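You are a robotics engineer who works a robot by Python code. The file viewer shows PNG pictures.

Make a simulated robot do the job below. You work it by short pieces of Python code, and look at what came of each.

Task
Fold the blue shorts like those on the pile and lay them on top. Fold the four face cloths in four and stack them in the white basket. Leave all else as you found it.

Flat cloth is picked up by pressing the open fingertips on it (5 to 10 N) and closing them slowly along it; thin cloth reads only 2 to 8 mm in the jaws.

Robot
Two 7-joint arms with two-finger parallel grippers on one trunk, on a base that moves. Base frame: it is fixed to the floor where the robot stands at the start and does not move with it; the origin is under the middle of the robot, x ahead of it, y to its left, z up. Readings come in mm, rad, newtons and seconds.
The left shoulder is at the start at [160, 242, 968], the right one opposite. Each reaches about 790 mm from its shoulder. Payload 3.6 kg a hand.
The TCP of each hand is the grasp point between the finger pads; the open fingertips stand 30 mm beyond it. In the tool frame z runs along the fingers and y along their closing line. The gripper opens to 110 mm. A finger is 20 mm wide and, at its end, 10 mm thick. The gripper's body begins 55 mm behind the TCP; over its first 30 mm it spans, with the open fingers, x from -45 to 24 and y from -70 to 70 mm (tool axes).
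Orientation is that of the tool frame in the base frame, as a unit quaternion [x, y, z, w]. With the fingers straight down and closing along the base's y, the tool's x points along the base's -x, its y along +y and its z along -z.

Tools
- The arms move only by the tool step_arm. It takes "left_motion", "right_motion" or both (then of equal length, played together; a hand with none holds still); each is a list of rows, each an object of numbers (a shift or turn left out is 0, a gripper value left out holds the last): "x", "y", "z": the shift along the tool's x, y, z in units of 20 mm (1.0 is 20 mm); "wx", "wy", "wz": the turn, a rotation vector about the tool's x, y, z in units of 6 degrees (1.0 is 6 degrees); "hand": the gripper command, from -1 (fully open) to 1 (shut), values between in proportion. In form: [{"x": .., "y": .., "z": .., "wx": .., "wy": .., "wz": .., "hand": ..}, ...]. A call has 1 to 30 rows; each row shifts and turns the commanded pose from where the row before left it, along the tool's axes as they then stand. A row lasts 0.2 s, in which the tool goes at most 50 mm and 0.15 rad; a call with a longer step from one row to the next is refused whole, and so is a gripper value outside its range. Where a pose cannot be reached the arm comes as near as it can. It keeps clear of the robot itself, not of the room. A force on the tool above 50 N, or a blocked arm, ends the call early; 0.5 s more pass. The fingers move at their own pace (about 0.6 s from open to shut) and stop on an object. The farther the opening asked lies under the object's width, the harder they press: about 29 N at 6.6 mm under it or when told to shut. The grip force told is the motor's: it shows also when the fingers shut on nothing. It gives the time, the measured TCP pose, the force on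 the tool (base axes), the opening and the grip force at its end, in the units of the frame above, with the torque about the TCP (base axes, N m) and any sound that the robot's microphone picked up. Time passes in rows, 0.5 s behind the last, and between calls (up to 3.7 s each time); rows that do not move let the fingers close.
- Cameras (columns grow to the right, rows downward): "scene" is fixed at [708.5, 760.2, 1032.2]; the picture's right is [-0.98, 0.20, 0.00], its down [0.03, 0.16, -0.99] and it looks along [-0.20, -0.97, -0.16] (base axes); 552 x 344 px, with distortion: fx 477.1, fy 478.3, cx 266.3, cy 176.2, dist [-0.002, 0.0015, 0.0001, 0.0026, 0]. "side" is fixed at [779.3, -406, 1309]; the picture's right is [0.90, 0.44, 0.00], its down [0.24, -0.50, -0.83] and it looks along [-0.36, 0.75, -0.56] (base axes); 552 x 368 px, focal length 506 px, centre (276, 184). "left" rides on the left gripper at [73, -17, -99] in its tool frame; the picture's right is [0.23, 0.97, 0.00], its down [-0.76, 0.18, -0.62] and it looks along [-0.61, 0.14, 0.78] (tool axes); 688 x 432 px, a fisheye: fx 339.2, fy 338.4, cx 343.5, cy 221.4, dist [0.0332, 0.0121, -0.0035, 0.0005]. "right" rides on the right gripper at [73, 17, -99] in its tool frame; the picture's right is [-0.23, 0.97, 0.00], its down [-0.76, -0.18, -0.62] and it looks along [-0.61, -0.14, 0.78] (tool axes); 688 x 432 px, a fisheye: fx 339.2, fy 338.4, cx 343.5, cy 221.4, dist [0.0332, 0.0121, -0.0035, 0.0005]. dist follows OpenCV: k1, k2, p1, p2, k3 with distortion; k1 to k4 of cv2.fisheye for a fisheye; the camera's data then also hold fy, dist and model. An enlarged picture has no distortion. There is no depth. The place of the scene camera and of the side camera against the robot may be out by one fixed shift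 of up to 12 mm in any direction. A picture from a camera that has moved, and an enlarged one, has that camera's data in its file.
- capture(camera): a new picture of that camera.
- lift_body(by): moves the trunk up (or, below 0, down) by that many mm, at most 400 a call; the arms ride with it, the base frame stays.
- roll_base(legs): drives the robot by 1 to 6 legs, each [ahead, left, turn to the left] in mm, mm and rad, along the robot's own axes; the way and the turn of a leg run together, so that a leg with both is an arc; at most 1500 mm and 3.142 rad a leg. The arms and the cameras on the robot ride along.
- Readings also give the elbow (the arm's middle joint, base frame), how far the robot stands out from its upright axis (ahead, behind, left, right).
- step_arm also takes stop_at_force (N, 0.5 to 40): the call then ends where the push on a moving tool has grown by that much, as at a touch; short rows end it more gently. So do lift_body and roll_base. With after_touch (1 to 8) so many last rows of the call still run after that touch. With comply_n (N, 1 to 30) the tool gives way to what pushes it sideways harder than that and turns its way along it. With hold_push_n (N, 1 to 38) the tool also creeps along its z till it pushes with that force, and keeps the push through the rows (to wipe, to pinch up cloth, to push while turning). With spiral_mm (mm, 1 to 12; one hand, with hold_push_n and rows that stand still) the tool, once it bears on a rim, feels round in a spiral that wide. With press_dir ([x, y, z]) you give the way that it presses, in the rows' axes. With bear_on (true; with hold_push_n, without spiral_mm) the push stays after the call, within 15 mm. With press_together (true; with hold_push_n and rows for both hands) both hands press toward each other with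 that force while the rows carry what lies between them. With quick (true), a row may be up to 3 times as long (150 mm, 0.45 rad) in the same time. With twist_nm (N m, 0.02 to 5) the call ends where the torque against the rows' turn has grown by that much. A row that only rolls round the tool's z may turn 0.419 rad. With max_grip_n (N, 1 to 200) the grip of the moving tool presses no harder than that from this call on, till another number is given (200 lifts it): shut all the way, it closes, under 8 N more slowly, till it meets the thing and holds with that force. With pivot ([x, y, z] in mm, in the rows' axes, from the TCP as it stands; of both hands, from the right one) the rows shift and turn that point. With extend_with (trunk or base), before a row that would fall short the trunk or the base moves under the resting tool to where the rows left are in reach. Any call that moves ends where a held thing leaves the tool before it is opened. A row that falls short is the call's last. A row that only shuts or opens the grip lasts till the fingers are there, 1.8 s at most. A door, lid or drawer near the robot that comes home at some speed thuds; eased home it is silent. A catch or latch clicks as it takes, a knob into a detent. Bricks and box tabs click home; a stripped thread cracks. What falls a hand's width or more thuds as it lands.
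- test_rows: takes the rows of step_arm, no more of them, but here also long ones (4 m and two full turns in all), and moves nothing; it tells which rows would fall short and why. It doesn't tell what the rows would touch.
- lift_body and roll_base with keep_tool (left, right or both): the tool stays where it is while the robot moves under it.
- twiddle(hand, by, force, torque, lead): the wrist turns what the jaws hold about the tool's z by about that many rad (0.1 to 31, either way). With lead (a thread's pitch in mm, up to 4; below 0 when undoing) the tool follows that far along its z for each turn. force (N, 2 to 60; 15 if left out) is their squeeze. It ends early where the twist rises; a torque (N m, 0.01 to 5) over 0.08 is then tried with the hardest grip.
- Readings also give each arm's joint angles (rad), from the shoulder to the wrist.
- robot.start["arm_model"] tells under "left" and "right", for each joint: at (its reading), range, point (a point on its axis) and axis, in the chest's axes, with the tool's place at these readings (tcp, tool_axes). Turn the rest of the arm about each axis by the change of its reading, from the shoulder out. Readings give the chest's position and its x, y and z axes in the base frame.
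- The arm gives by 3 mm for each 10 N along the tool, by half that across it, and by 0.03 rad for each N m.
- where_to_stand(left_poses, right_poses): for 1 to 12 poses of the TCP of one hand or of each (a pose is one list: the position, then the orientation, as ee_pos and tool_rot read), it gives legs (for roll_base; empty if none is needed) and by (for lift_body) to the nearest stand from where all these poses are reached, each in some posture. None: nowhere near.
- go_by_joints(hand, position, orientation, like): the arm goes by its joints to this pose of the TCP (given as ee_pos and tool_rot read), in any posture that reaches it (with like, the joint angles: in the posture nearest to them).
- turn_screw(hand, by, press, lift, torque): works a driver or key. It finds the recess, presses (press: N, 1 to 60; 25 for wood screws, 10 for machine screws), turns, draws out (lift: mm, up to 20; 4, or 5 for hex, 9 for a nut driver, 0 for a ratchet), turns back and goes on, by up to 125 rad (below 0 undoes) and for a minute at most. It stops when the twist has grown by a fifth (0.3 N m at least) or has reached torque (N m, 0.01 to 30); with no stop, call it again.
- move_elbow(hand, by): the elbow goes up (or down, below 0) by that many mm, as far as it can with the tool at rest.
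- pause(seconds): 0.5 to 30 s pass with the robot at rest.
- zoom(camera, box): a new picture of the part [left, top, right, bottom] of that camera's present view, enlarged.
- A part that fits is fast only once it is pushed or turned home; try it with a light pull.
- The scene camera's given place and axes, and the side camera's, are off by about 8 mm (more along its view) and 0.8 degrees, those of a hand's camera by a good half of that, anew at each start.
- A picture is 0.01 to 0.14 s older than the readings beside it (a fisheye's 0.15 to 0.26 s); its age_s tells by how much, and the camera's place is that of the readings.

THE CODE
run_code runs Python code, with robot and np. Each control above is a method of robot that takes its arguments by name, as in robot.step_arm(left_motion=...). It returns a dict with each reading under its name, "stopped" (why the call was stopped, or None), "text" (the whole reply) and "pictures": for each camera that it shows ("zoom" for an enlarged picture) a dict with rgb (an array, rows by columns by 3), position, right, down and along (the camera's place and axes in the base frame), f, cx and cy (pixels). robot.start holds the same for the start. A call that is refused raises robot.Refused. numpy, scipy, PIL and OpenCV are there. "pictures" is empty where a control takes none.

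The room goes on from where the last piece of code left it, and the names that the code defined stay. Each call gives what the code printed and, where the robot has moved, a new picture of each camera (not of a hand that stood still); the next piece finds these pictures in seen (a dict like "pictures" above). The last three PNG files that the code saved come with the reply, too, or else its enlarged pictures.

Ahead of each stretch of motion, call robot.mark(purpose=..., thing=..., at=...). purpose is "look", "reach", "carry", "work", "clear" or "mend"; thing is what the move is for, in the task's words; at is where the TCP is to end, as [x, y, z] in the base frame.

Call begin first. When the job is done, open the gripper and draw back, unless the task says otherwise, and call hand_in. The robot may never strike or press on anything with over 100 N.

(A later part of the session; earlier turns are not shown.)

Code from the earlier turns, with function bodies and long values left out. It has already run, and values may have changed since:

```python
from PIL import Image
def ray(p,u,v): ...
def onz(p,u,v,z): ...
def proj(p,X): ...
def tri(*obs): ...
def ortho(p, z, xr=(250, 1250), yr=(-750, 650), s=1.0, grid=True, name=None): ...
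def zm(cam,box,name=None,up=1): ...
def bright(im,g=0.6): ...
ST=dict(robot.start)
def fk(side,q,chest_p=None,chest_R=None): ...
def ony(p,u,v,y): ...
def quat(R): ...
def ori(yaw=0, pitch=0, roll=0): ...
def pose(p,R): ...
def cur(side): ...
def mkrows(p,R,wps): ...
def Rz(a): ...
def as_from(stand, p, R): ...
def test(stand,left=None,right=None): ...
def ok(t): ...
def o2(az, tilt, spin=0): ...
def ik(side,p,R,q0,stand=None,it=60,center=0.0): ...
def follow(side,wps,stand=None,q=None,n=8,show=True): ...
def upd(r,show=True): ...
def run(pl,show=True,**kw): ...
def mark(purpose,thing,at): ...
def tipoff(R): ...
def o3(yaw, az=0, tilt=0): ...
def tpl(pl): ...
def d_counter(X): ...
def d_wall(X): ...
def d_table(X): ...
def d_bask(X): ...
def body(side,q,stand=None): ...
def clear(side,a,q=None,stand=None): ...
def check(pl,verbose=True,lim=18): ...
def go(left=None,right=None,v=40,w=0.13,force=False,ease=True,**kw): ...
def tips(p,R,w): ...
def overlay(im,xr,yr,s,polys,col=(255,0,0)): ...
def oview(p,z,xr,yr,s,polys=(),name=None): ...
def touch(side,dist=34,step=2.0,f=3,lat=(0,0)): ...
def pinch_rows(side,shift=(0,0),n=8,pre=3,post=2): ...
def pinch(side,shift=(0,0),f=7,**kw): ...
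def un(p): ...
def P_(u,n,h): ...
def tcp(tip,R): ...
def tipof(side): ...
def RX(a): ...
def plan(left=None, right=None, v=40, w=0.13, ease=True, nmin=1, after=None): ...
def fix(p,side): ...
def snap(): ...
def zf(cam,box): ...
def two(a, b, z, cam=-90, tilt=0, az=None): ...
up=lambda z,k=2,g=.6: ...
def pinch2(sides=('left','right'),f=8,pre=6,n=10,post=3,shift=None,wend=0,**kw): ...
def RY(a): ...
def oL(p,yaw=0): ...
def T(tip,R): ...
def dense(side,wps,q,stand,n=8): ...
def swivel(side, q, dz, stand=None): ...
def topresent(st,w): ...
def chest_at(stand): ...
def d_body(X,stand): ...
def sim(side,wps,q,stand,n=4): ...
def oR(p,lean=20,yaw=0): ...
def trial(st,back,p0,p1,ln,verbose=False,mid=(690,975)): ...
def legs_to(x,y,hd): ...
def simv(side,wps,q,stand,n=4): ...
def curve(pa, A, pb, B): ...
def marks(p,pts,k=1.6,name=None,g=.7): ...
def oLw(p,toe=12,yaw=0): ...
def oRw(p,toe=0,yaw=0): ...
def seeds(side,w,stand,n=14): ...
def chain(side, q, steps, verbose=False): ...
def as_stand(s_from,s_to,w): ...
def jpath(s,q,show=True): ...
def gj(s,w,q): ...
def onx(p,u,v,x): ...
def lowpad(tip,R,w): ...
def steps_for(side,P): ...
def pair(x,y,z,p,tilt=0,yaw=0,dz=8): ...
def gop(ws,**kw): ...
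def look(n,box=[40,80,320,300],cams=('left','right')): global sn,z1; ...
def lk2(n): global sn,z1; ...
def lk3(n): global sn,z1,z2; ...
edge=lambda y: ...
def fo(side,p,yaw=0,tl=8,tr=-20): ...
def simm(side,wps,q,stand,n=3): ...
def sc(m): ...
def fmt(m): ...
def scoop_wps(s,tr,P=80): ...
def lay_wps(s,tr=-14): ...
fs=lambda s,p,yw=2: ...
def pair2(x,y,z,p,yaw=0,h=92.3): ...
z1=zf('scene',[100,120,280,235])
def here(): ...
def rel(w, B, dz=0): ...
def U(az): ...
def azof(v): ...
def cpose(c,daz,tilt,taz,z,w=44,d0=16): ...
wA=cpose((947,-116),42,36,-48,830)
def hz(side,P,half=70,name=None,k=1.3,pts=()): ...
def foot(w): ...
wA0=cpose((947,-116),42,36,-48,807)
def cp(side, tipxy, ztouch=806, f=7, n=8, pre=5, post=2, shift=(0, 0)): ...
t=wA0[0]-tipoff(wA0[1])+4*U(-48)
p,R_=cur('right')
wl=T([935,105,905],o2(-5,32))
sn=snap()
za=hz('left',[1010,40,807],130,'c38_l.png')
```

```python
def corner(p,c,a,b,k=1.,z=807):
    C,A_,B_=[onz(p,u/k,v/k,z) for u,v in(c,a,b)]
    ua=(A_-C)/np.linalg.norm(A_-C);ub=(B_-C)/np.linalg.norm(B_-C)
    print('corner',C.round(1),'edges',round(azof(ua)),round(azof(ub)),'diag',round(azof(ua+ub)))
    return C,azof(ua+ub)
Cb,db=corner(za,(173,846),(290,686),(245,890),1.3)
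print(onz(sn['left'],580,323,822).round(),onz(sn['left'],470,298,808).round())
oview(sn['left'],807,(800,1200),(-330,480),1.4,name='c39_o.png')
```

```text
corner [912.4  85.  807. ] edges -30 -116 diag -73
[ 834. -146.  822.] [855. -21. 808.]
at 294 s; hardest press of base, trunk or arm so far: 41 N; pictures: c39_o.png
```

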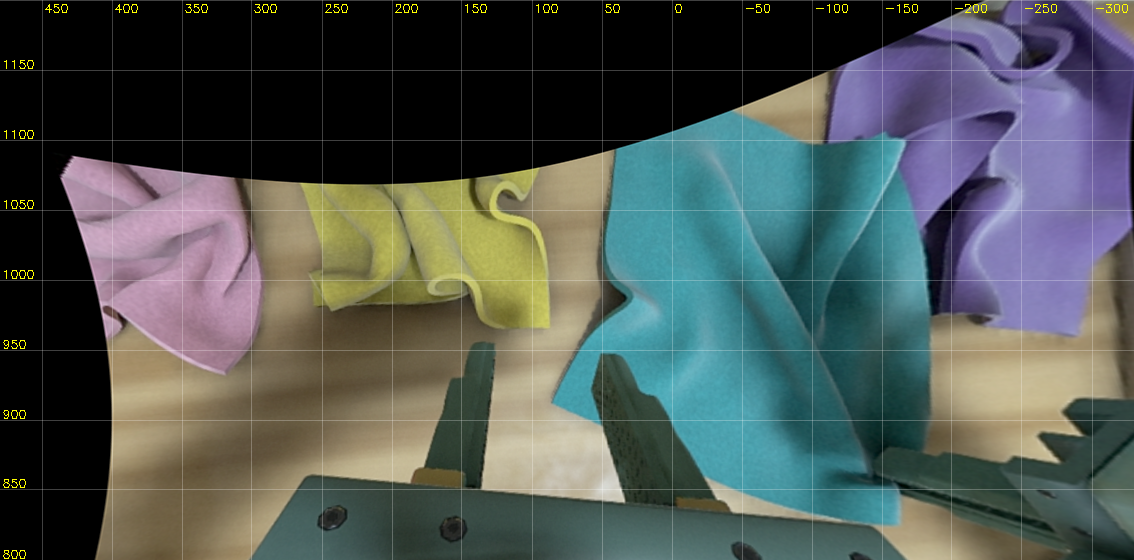

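```python
wB=cpose(Cb,db,15,db+90,819)
mark('reach','teal face cloth',wB[0])
go([(wB[0]+[-3,8,28],wB[1]),wB[:2]],None,v=30,show=False)
cp('left',wB[0]-tipoff(wB[1]),ztouch=808,pre=4)
za=hz('left',tipof('left'),110,'c40_l.png')
```

```text
left clear {} elbow end [ 669.  234. 1019.] zmin 1019.0 q [ 1.66  0.15 -1.35  1.04  1.67 -1.87 -1.4 ] ikerr 0 
6 rows: every row is in reach
left [924.7  48.7 836.7] F [-1.6, 0.6, 7.0] w 6.7 g 10.5 elb [ 667.  234. 1011.] q [ 1.63  0.15 -1.35  1.04  1.63 -1.84 -1.4 ]
right [ 864.3 -148.1  854. ] F [0.2, 1.3, -0.3] w 5.6 g 4.5 elb [ 655. -339.  985.] q [ 1.52  0.31 -1.09  1.26  1.99 -2.29 -0.64]
base [249.0, -29.0, 0.003] chest [341.3, -27.9, 1074.1] t 305.2
  > left joints allow a turn about the tool's z of: [1.571, -4.363]
  > hardest press of base, trunk or arm so far: 41 N
  > stops so far: 1
tip at [923.1  48.2 805.1]
at 305 s; hardest press of base, trunk or arm so far: 41 N; pictures: scene, left, side, c40_l.png
```

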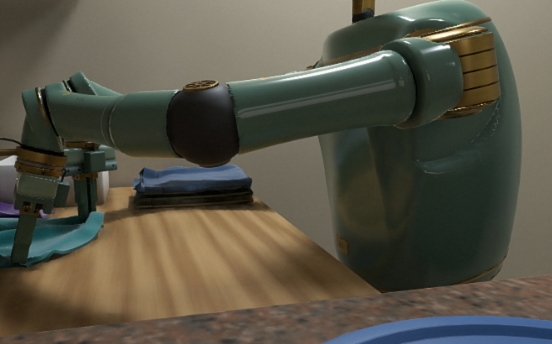

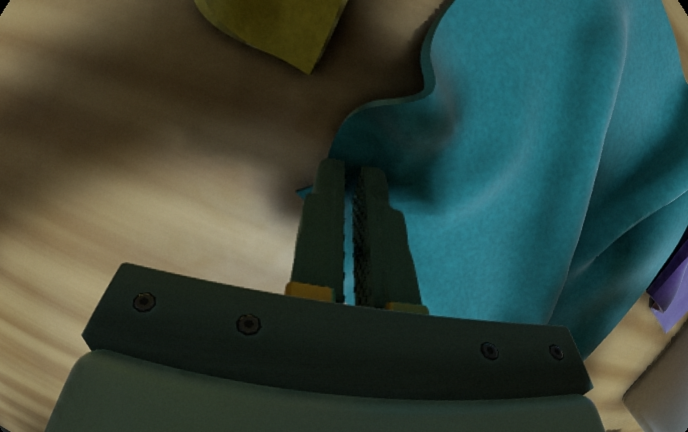

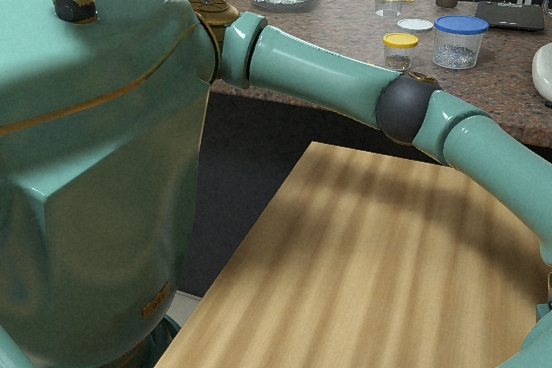

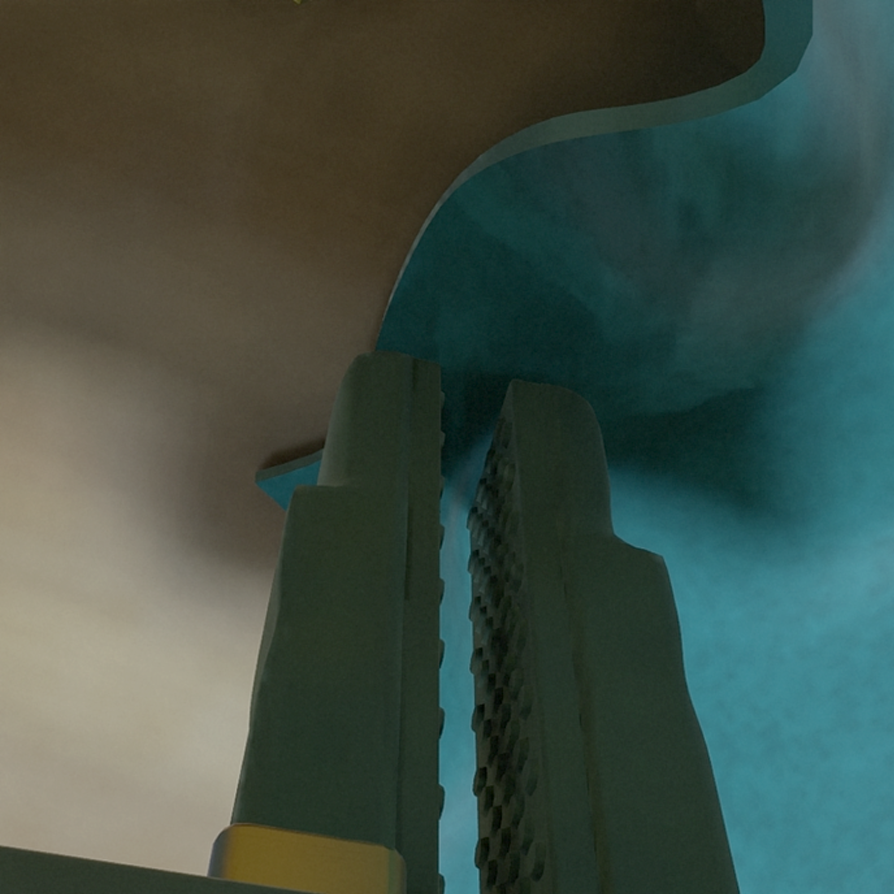

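```python
def pr(x,y,z,s=208,yaw=0,tl=0,a=45):
    c=np.array([x,y,z],float);M=Rz(yaw)
    RL=M@RY(-tl)@o2(a,0);RR=M@RY(-tl)@o2(-a,0)
    return (c+M@[0,s/2,0]-RL[:,2]*30,RL),(c+M@[0,-s/2,0]-RR[:,2]*30,RR)
pL,RL=cur('left');pR,RR=cur('right')
mark('work','teal face cloth',[665,-40,1110])
w1=((pL+[-8,1,25],RL),(pR+[-4,0,8],RR))
gop([w1,pr(810,-45,920,yaw=-6,tl=5),pr(710,-40,1030),pr(665,-40,1078)],v=35)
sn=snap()
z1=zf('scene',[100,60,330,300]);Image.fromarray(up(z1,1.6,.5)).save('c41_s.png')
```

```text
left clear {} elbow end [ 565.  347. 1265.] zmin 1019.0 q [ 2.62  0.53 -1.74  1.85  2.86 -1.91 -0.43] ikerr 27 
right clear {} elbow end [ 566. -426. 1246.] zmin 988.0 q [ 2.56  0.62 -1.66  1.89  2.86 -2.03 -0.36] ikerr 30 
12 rows: left hand would fall short: row 11, 12 (row 11: joint 5 at its end (1 is at the shoulder); short by 4.0 mm and 0.0 rad; another posture of the arm reaches the last pose; with extend_with the robot looks for a place from which the rows are in reach)
right hand would fall short: row 11, 12 (row 11: joint 5 at its end (1 is at the shoulder); short by 8.0 mm and 0.0 rad; another posture of the arm reaches the last pose; with extend_with the robot looks for a place from which the rows are in reach)
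Traceback (most recent call last):
  File "code134", line 8, in <module>
    gop([w1,pr(810,-45,920,yaw=-6,tl=5),pr(710,-40,1030),pr(665,-40,1078)],v=35)
    ~~~^^^^^^^^^^^^^^^^^^^^^^^^^^^^^^^^^^^^^^^^^^^^^^^^^^^^^^^^^^^^^^^^^^^^^^^^^
  File "code85", line 5, in gop
    def gop(ws,**kw): return go(left=[w[0] for w in ws],right=[w[1] for w in ws],**kw)
                             ~~^^^^^^^^^^^^^^^^^^^^^^^^^^^^^^^^^^^^^^^^^^^^^^^^^^^^^^^
  File "code17", line 51, in go
    if not check(pl,True) and not force: raise RuntimeError('not in reach or not clear')
                                         ^^^^^^^^^^^^^^^^^^^^^^^^^^^^^^^^^^^^^^^^^^^^^^^
RuntimeError: not in reach or not clear
at 305 s; hardest press of base, trunk or arm so far: 41 N; pictures: scene, side
```

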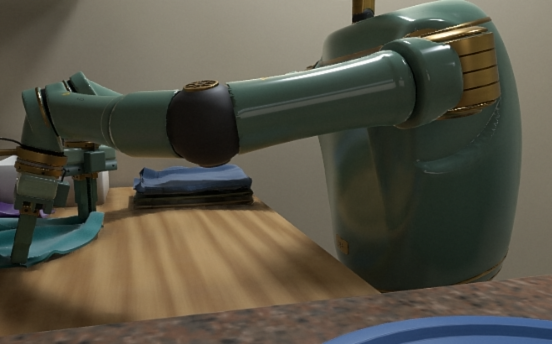

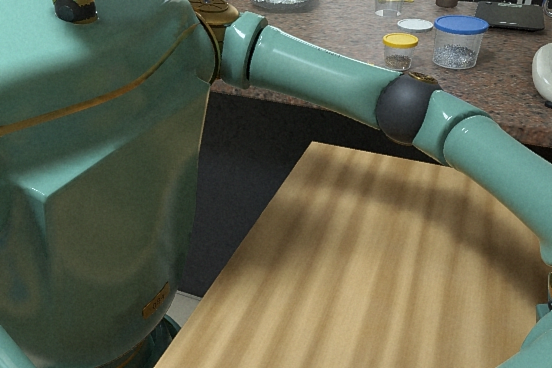

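```python
mark('work','teal face cloth',[675,-40,1105])
gop([w1,pr(810,-45,920,yaw=-6,tl=10),pr(725,-40,1030,tl=18),pr(685,-40,1075,tl=22)],v=35)
sn=snap()
z1=zf('scene',[100,60,330,300]);Image.fromarray(up(z1,1.6,.5)).save('c41_s.png')
```

```text
left clear {} elbow end [ 597.  348. 1222.] zmin 1018.0 q [ 2.39  0.53 -1.4   2.08  2.56 -2.13 -0.04] ikerr 0 
right clear {} elbow end [ 609. -419. 1189.] zmin 987.0 q [ 2.25  0.59 -1.24  2.12  2.66 -2.35  0.09] ikerr 0 
12 rows: every row is in reach
left [ 675.8   64.2 1100.4] F [-0.4, -0.1, -1.4] w 3.9 g 29.0 elb [ 596.  349. 1225.] q [ 2.4   0.53 -1.42  2.08  2.55 -2.11 -0.07]
right [ 674.2 -144.5 1102.7] F [-0.3, 0.8, 0.0] w 5.0 g 3.3 elb [ 606. -421. 1193.] q [ 2.27  0.6  -1.26  2.13  2.65 -2.33  0.07]
base [249.0, -29.0, 0.003] chest [341.7, -27.7, 1074.4] t 308.1
  > left joints allow a turn about the tool's z of: [3.316, -3.491]
  > right joints allow a turn about the tool's z of: [3.491, -3.316]
  > hardest press of base, trunk or arm so far: 41 N
  > stops so far: 1
at 309 s; hardest press of base, trunk or arm so far: 41 N; pictures: scene, right, left, side, c41_s.png
```

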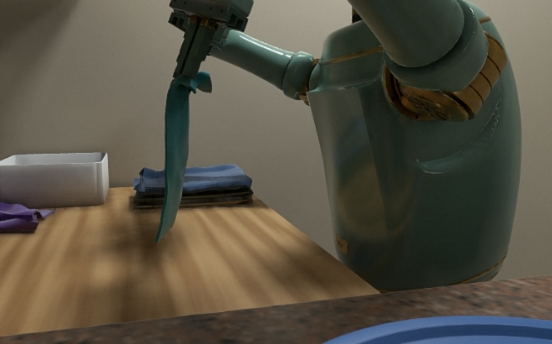

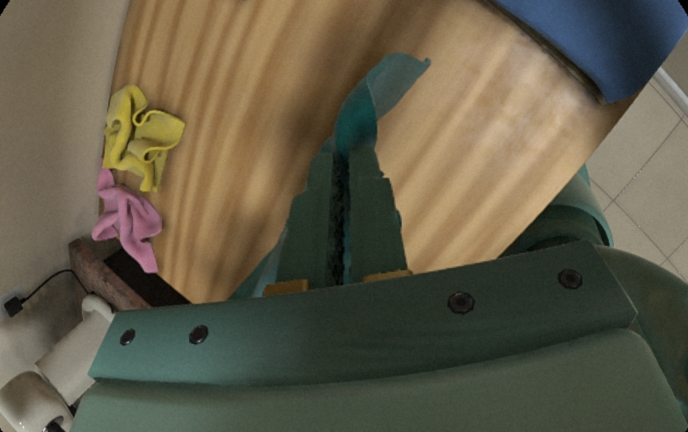

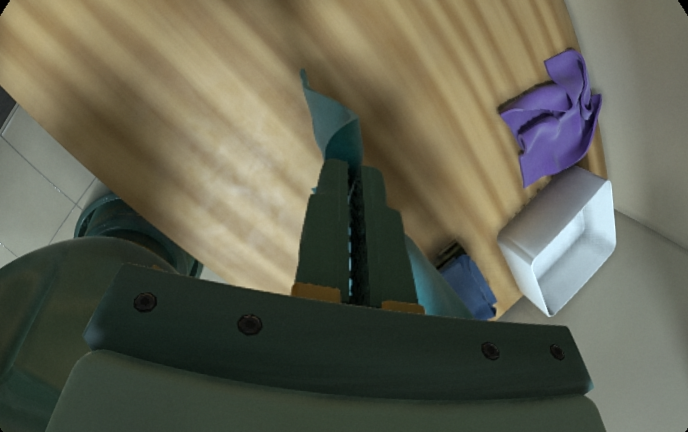

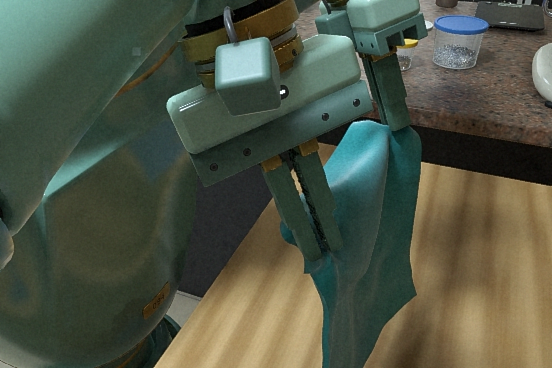

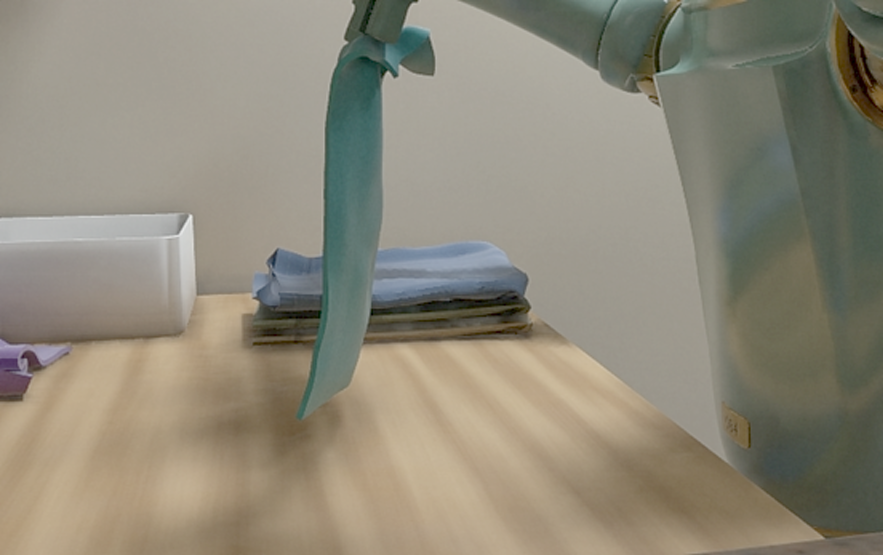

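```python
print(tri((z1,303/1.6,418/1.6),(sn['side'],416,295)),tri((z1,303/1.6,418/1.6),(sn['left'],302,69)))
print(tri((z1,349/1.6,388/1.6),(sn['right'],430,60)))
print(tipof('left'),tipof('right'))
z2=zf('side',[240,90,460,300]);Image.fromarray(up(z2,1.8,.7)).save('c42_d.png')
```

```text
(array([737.2,  83.5, 830.3]), [3.8, 3.8]) (array([736.1,  84. , 831.1]), [2.7, 2.7])
(array([ 706.9, -195. ,  772.6]), [3.3, 3.3])
[ 685.41776355   64.18439688 1076.24428886] [ 683.92495077 -144.4981806  1078.58723721]
at 311 s; hardest press of base, trunk or arm so far: 41 N; pictures: c42_d.png
```

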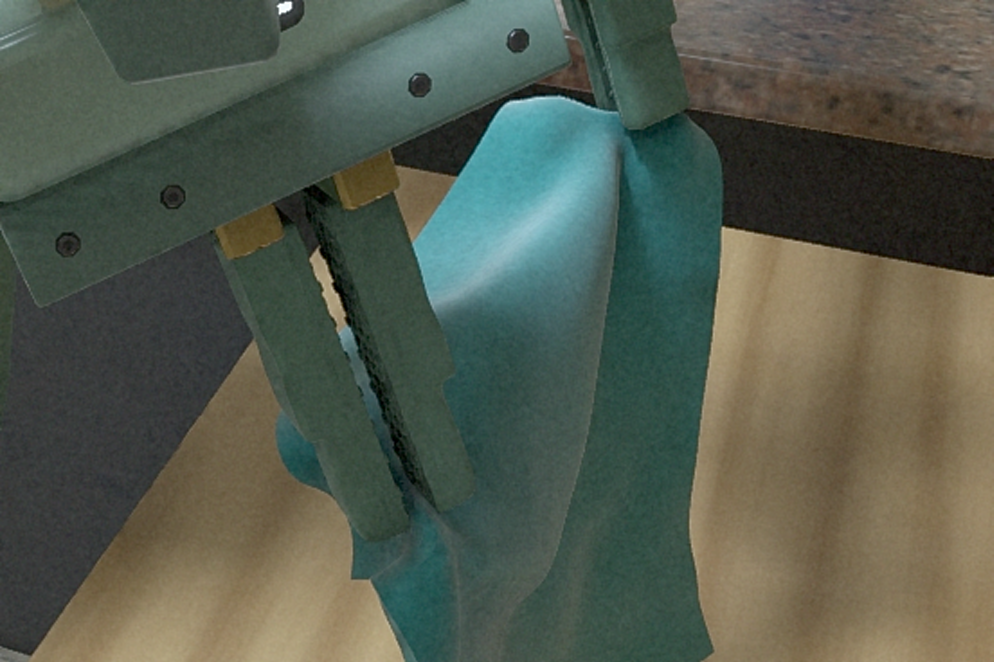

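```python
mark('work','teal face cloth',[875,-40,945])
gop([pr(688,-40,1046,s=212,tl=20),pr(750,-40,1036,s=212,tl=14),pr(805,-40,1006,s=212,tl=8),pr(850,-40,960,s=212,tl=3),pr(874,-40,915,s=212,tl=0)],v=25)
sn=snap()
z1=zf('scene',[0,130,230,300]);Image.fromarray(up(z1,1.6,.5)).save('c43_s.png')
```

```text
left clear {} elbow end [ 668.  264. 1086.] zmin 1086.0 q [ 1.88  0.25 -1.41  1.12  2.29 -2.17 -0.73] ikerr 0 
right clear {} elbow end [ 668. -330. 1048.] zmin 1048.0 q [ 1.73  0.28 -1.13  1.18  2.25 -2.45 -0.58] ikerr 0 
13 rows: every row is in reach
left [874.   66.7 945. ] F [-0.6, -0.7, -1.3] w 3.9 g 28.8 elb [ 668.  266. 1090.] q [ 1.89  0.26 -1.43  1.13  2.29 -2.15 -0.73]
right [ 874.  -145.8  944.4] F [-0.1, 0.6, 0.0] w 5.0 g 3.5 elb [ 667. -335. 1060.] q [ 1.78  0.3  -1.22  1.18  2.26 -2.35 -0.64]
base [249.0, -29.0, 0.003] chest [341.6, -27.7, 1074.5] t 313.6
  > left joints allow a turn about the tool's z of: [2.618, -4.189]
  > right joints allow a turn about the tool's z of: [4.189, -2.618]
  > hardest press of base, trunk or arm so far: 41 N
  > stops so far: 1
at 314 s; hardest press of base, trunk or arm so far: 41 N; pictures: scene, right, left, side, c43_s.png
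```

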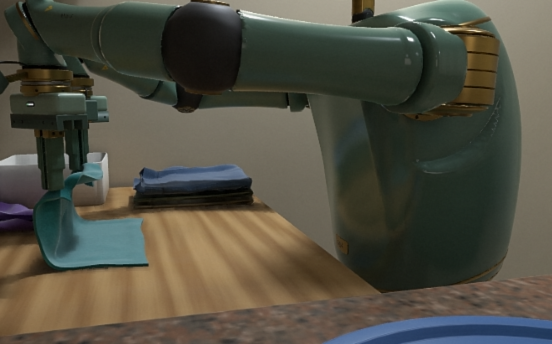

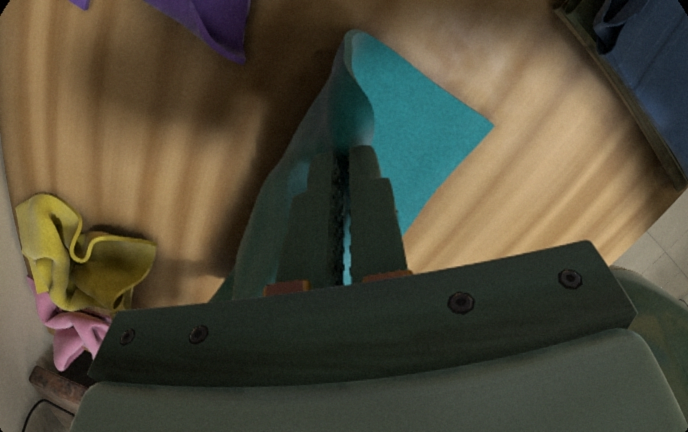

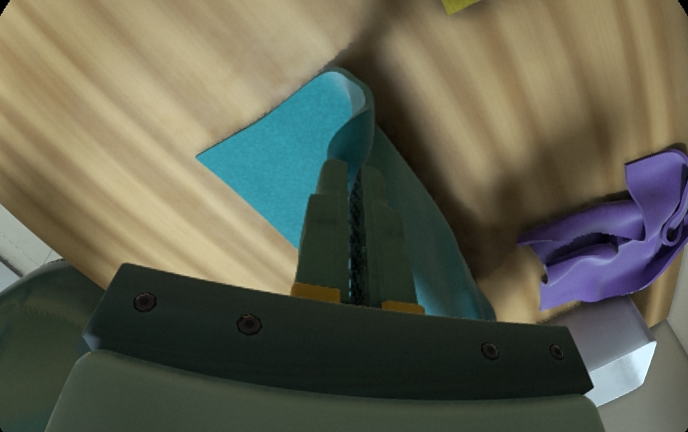

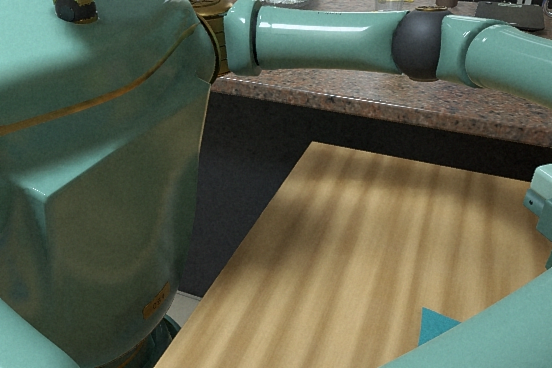

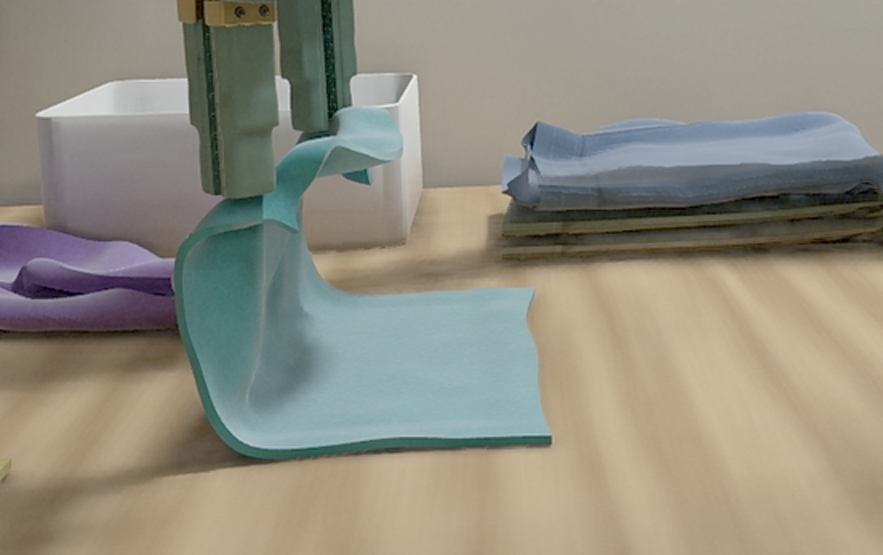

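```python
cL=onz(sn['left'],196,157,806);cR=onz(sn['right'],493,126,806)
print(cL.round(1),cR.round(1),onz(sn['side'],422,307,806).round(1),np.linalg.norm(cL-cR).round())
print(onz(sn['left'],300,86,806).round(),onz(sn['right'],390,55,806).round())
print('scene',ony(z1,550/1.6,438/1.6,cL[1]).round(),ony(z1,533/1.6,289/1.6,cR[1]).round(),ony(z1,297/1.6,228/1.6,85).round(),ony(z1,370/1.6,183/1.6,-165).round())
```

```text
[749.2  95.4 806. ] [ 768.4 -192.4  806. ] [751.   90.6 806. ] 288.0
[854.  94. 806.] [ 867. -189.  806.]
scene [744.  95. 800.] [ 766. -192.  795.] [843.  85. 895.] [ 852. -165.  869.]
at 314 s; hardest press of base, trunk or arm so far: 41 N; pictures: none, as the robot has not moved
```

```python
mark('work','teal face cloth',[795,-48,850])
gop([pr(838,-44,905,s=214,yaw=2,tl=-4),pr(800,-47,874,s=215,yaw=3,tl=-9),pr(788,-48,846,s=215,yaw=3.5,tl=-12),pr(792,-48,823,s=215,yaw=3.5,tl=-10)],v=20)
sn=snap()
z1=zf('scene',[30,170,200,290]);Image.fromarray(up(z1,1.8,.5)).save('c44_s.png')
za=hz('left',tipof('left'),120,'c44_l.png',1.);zb=hz('right',tipof('right'),120,'c44_r.png',1.)
```

```text
left clear {} elbow end [ 659.  300. 1039.] zmin 1039.0 q [ 1.73  0.37 -1.51  1.44  2.31 -2.04 -0.54] ikerr 0 
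right clear {} elbow end [ 650. -371. 1004.] zmin 1004.0 q [ 1.59  0.42 -1.28  1.43  2.3  -2.31 -0.58] ikerr 0 
9 rows: every row is in reach
left [790.1  59.2 852.4] F [-0.6, -2.0, -0.4] w 3.9 g 29.2 elb [ 660.  300. 1036.] q [ 1.73  0.37 -1.49  1.45  2.31 -2.06 -0.52]
right [ 803.6 -154.7  853.2] F [-0.3, 1.2, 0.4] w 5.3 g 3.6 elb [ 650. -371. 1002.] q [ 1.59  0.42 -1.27  1.44  2.31 -2.33 -0.56]
base [249.0, -29.0, 0.003] chest [342.3, -27.9, 1073.2] t 317.4
  > left joints allow a turn about the tool's z of: [2.967, -4.189]
  > right joints allow a turn about the tool's z of: [4.363, -2.793]
  > hardest press of base, trunk or arm so far: 41 N
  > stops so far: 1
at 317 s; hardest press of base, trunk or arm so far: 41 N; pictures: scene, right, left, side, c44_s.png, c44_l.png, c44_r.png
```

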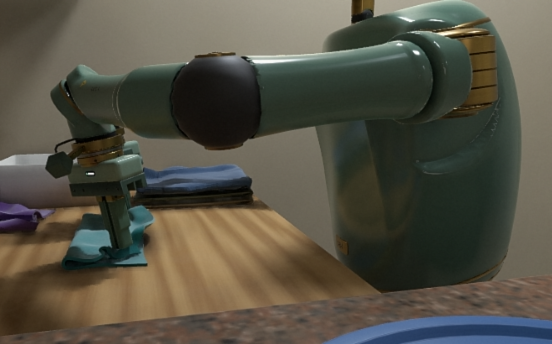

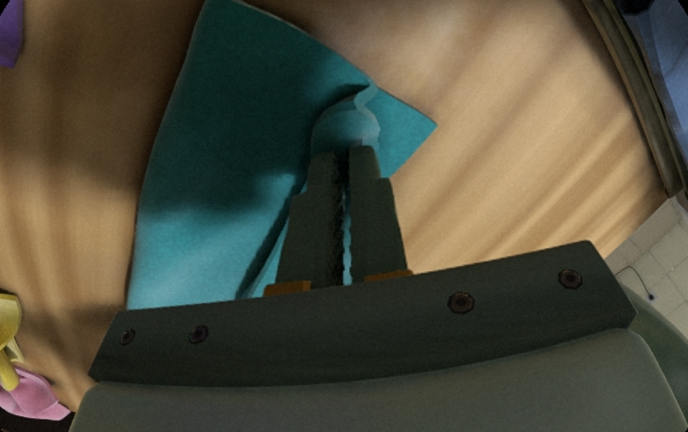

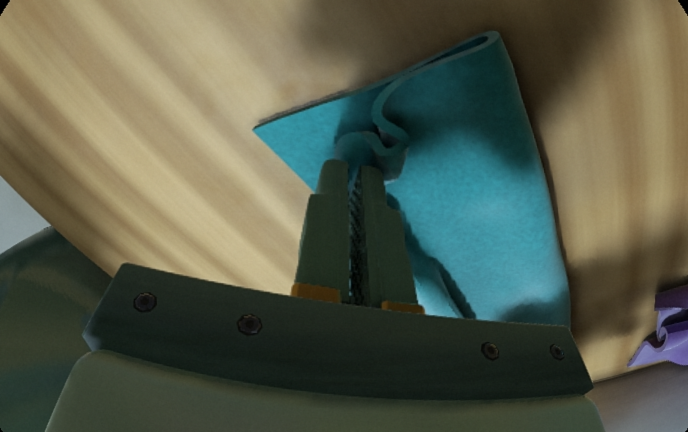

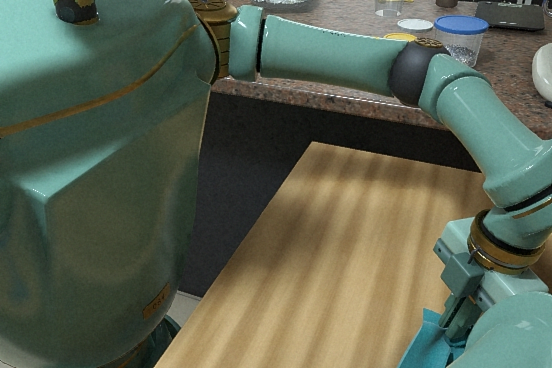

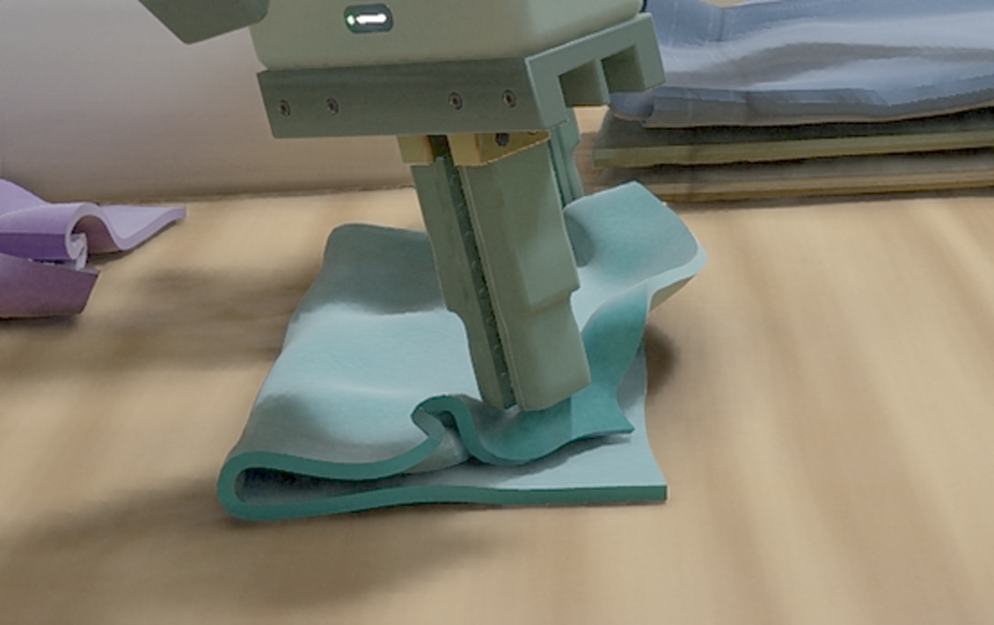

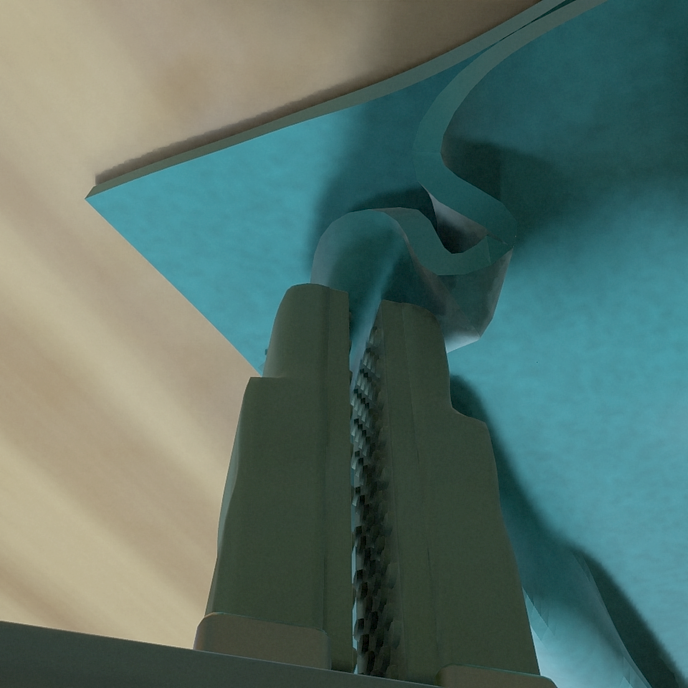

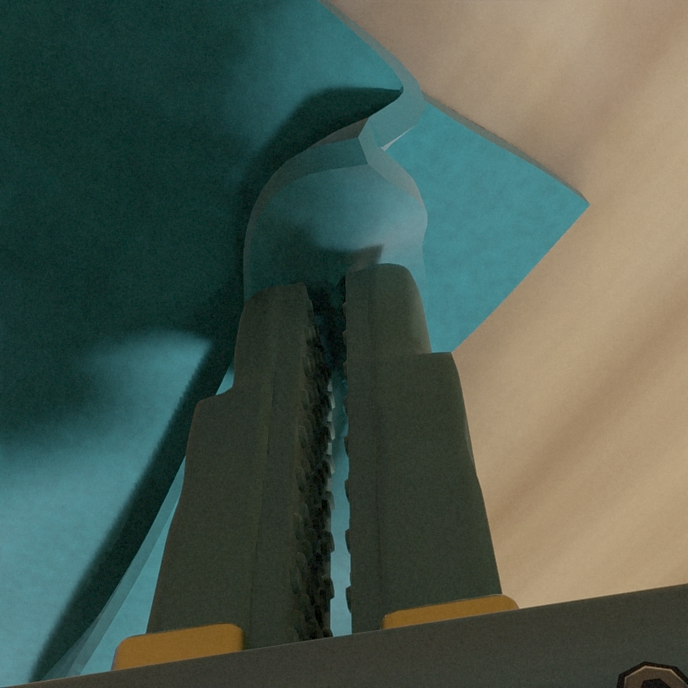

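```python
print('nose',onz(sn['left'],497,33,812).round(),onz(sn['right'],207,2,812).round())
mark('mend','teal face cloth',[795,-48,855])
P_=lambda x,z,tl:pr(x,-48,z,s=216,yaw=3.5,tl=tl)
gop([P_(822,880,-6),P_(880,908,3),P_(920,892,8),P_(905,872,6),P_(850,862,0),P_(805,842,-6),P_(792,826,-8)],v=22)
sn=snap()
z1=zf('scene',[30,170,200,290]);Image.fromarray(up(z1,1.8,.5)).save('c45_s.png')
```

```text
nose [864.  93. 812.] [ 883. -188.  812.]
left clear {} elbow end [ 658.  304. 1035.] zmin 1035.0 q [ 1.72  0.38 -1.48  1.49  2.28 -2.05 -0.5 ] ikerr 0 
right clear {} elbow end [ 648. -374.  996.] zmin 996.0 q [ 1.56  0.43 -1.23  1.48  2.28 -2.34 -0.54] ikerr 0 
16 rows: every row is in reach
left [789.6  60.3 855.2] F [0.0, -1.5, -1.0] w 3.9 g 28.8 elb [ 658.  305. 1037.] q [ 1.72  0.39 -1.48  1.49  2.27 -2.04 -0.5 ]
right [ 803.1 -155.1  856.2] F [-0.4, 1.1, 0.5] w 5.3 g 3.5 elb [ 648. -376. 1002.] q [ 1.58  0.44 -1.25  1.48  2.28 -2.31 -0.56]
base [249.0, -29.0, 0.003] chest [341.8, -27.7, 1074.0] t 321.0
  > left joints allow a turn about the tool's z of: [2.967, -4.189]
  > right joints allow a turn about the tool's z of: [4.363, -2.793]
  > hardest press of base, trunk or arm so far: 41 N
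  > stops so far: 1
at 321 s; hardest press of base, trunk or arm so far: 41 N; pictures: scene, side, c45_s.png
```

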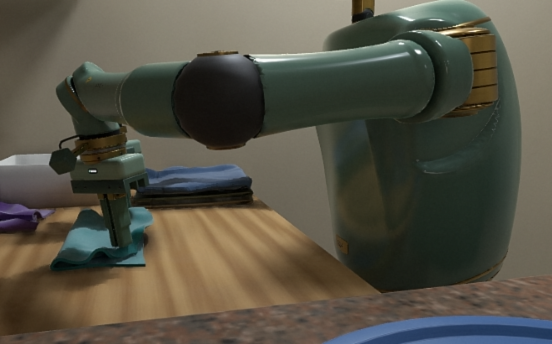

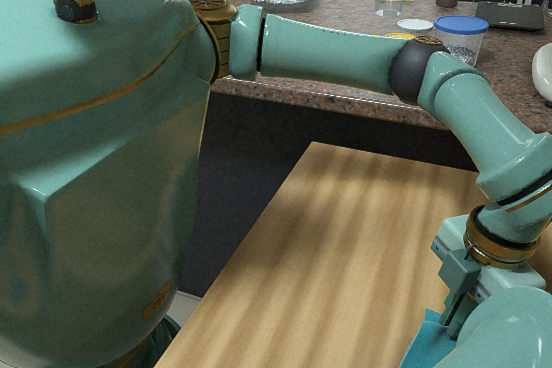

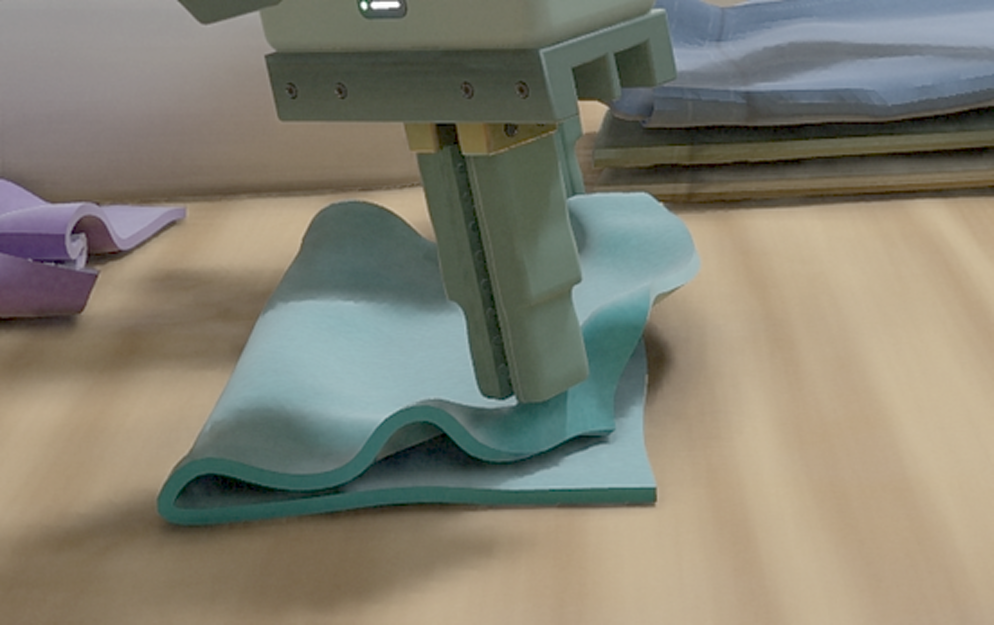

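```python
Image.fromarray(up(sn['left'],1.4,.7)).save('c46_l.png');Image.fromarray(up(sn['right'],1.4,.7)).save('c46_r.png')
z2=zf('side',[380,280,500,368]);Image.fromarray(up(z2,1.2,.7)).save('c46_d.png')
```

```text
at 321 s; hardest press of base, trunk or arm so far: 41 N; pictures: c46_l.png, c46_r.png, c46_d.png
```

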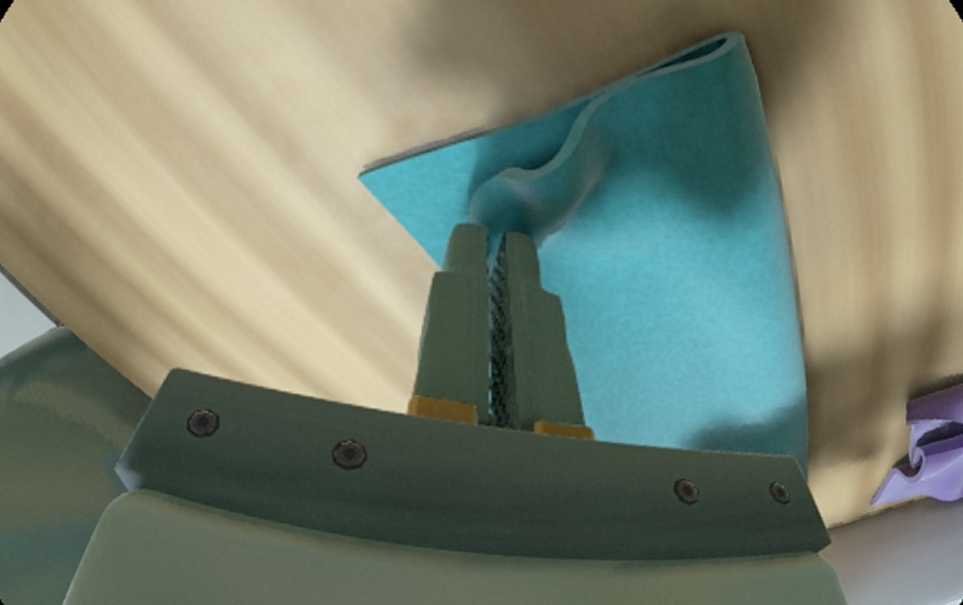

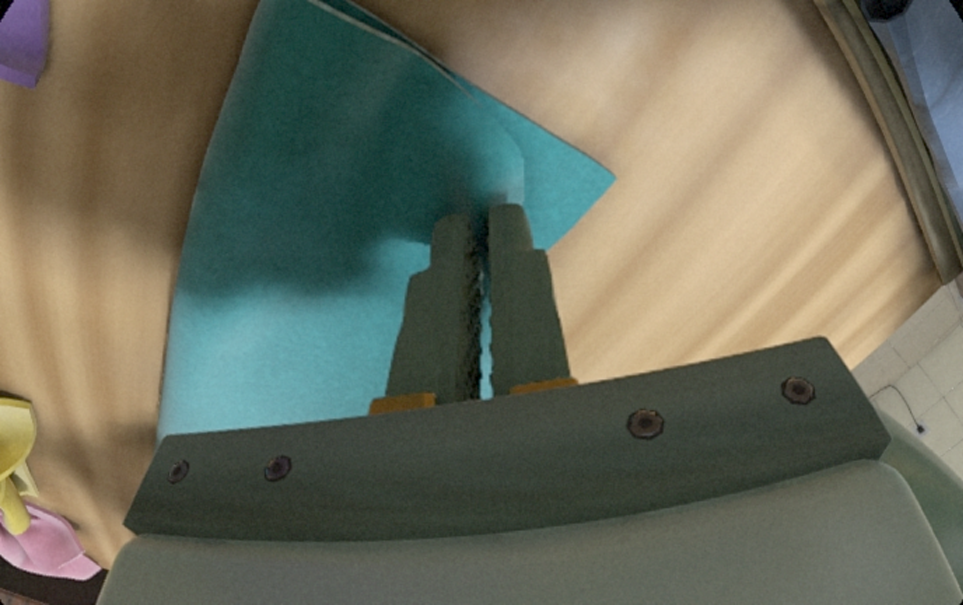

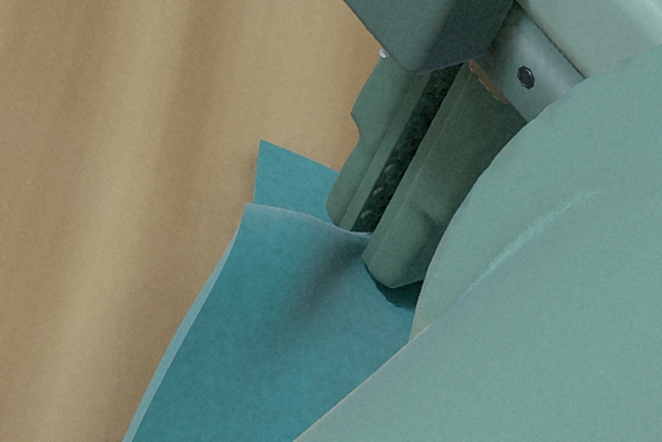

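```python
print('upper L',tri((z2,247/1.2,205/1.2),(z1,612/1.8,431/1.8)))
print('lower L',tri((z2,261/1.2,141/1.2),(z1,655/1.8,490/1.8)))
print(tipof('left').round(),tipof('right').round())
for nm,(u,v) in dict(a=(360,176),b=(735,35)).items(): print(onz(sn['left'],u/1.4,v/1.4,807).round())
print(onz(sn['right'],615/1.4,176/1.4,807).round())
za=hz('left',[780,-150,815],130,'c47_l.png',1.2);zb=hz('right',[790,-170,815],70,'c47_r.png',1.2)
```

```text
upper L (array([759.1,  65.7, 808.6]), [1.5, 1.5])
lower L (array([751.9,  95.8, 800.9]), [4.0, 4.0])
[786.  60. 829.] [ 799. -155.  830.]
[754.  96. 807.]
[879.  91. 807.]
[ 768. -194.  807.]
at 321 s; hardest press of base, trunk or arm so far: 41 N; pictures: c47_l.png, c47_r.png
```

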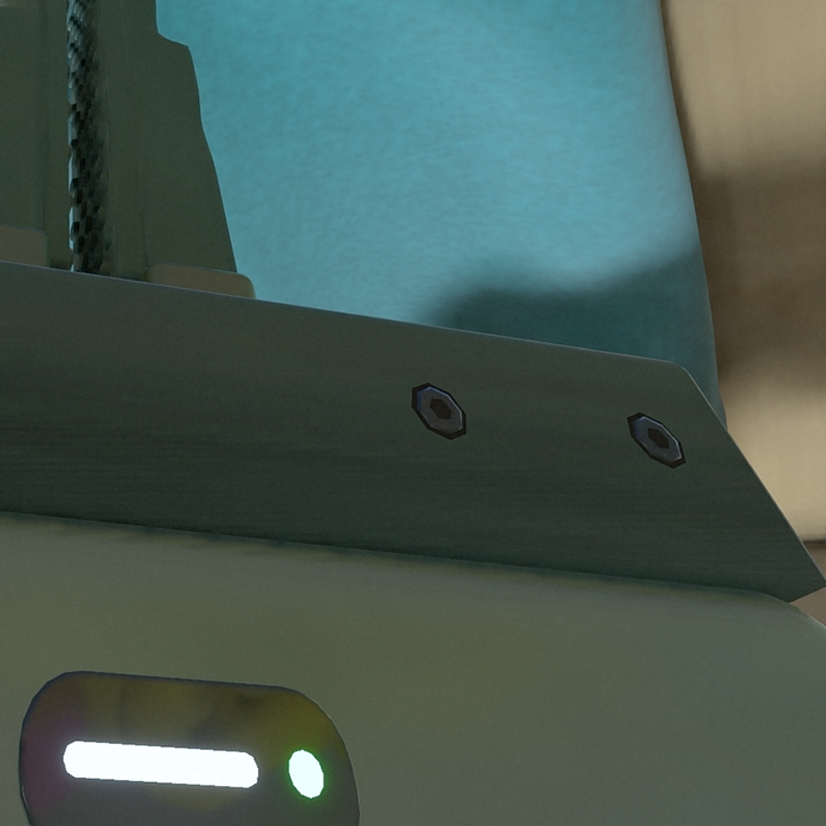

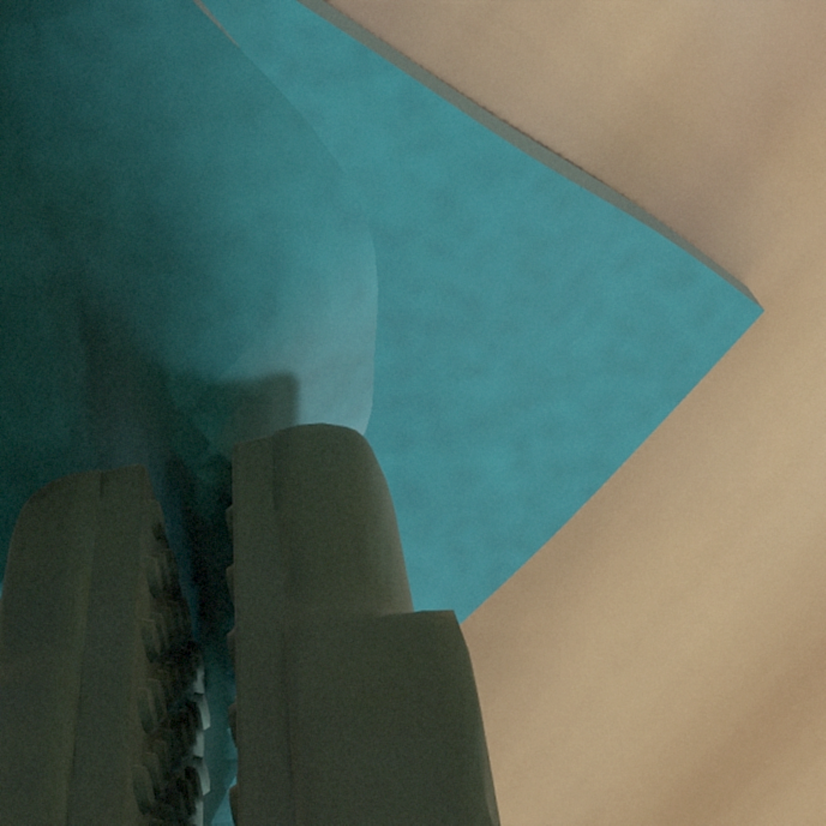

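```python
def release2(x,y,yaw,s,z=815,out=24,wopen=54,rise=70):
    a=pr(x,y,z+4,s=s,yaw=yaw,tl=-3);b=pr(x,y,z,s=s,yaw=yaw,tl=0);W={}
    for i,(sd,az) in enumerate((('left',135+yaw),('right',-135+yaw))):
        p,R_=b[i];o=U(az)
        W[sd]=[a[i],(p,R_)]+[(p+o*out*k,R_,6+(wopen-6)*k) for k in(.15,.35,.6,.8,1)]+[(p+o*(out+4),R_),(p+o*(out+6)+[0,0,10],R_),(p+o*(out+4)+[0,0,10+rise*.45],R_),(p+o*out+[0,0,10+rise*.85],R_),(p+o*out+[0,0,10+rise],R_)]
    return W
W=release2(792,-48,3.5,216)
mark('clear','teal face cloth',W['right'][-1][0])
if check(W): run(W)
sn=snap()
z1=zf('scene',[30,170,200,290]);Image.fromarray(up(z1,1.8,.5)).save('c48_s.png')
```

```text
left clear {} elbow end [ 647.  337. 1083.] zmin 1028.0 q [ 1.88  0.49 -1.48  1.73  2.32 -2.06 -0.36] ikerr 0 
right clear {} elbow end [ 638. -413. 1042.] zmin 982.0 q [ 1.71  0.57 -1.25  1.73  2.35 -2.32 -0.43] ikerr 0 
12 rows: every row is in reach
left [766.4  76.2 925.1] F [-0.4, -0.4, -0.8] w 53.8 g 0.1 elb [ 647.  339. 1085.] q [ 1.89  0.5  -1.48  1.74  2.32 -2.05 -0.36]
right [ 782.8 -174.5  925. ] F [-0.2, -0.1, 0.0] w 54.3 g 0.1 elb [ 637. -415. 1042.] q [ 1.71  0.57 -1.25  1.73  2.35 -2.32 -0.43]
base [249.0, -29.0, 0.003] chest [341.7, -27.5, 1073.9] t 324.1
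  > left joints allow a turn about the tool's z of: [3.142, -4.189]
  > right joints allow a turn about the tool's z of: [4.363, -2.967]
  > hardest press of base, trunk or arm so far: 41 N
  > stops so far: 1
at 324 s; hardest press of base, trunk or arm so far: 41 N; pictures: scene, right, left, side, c48_s.png
```

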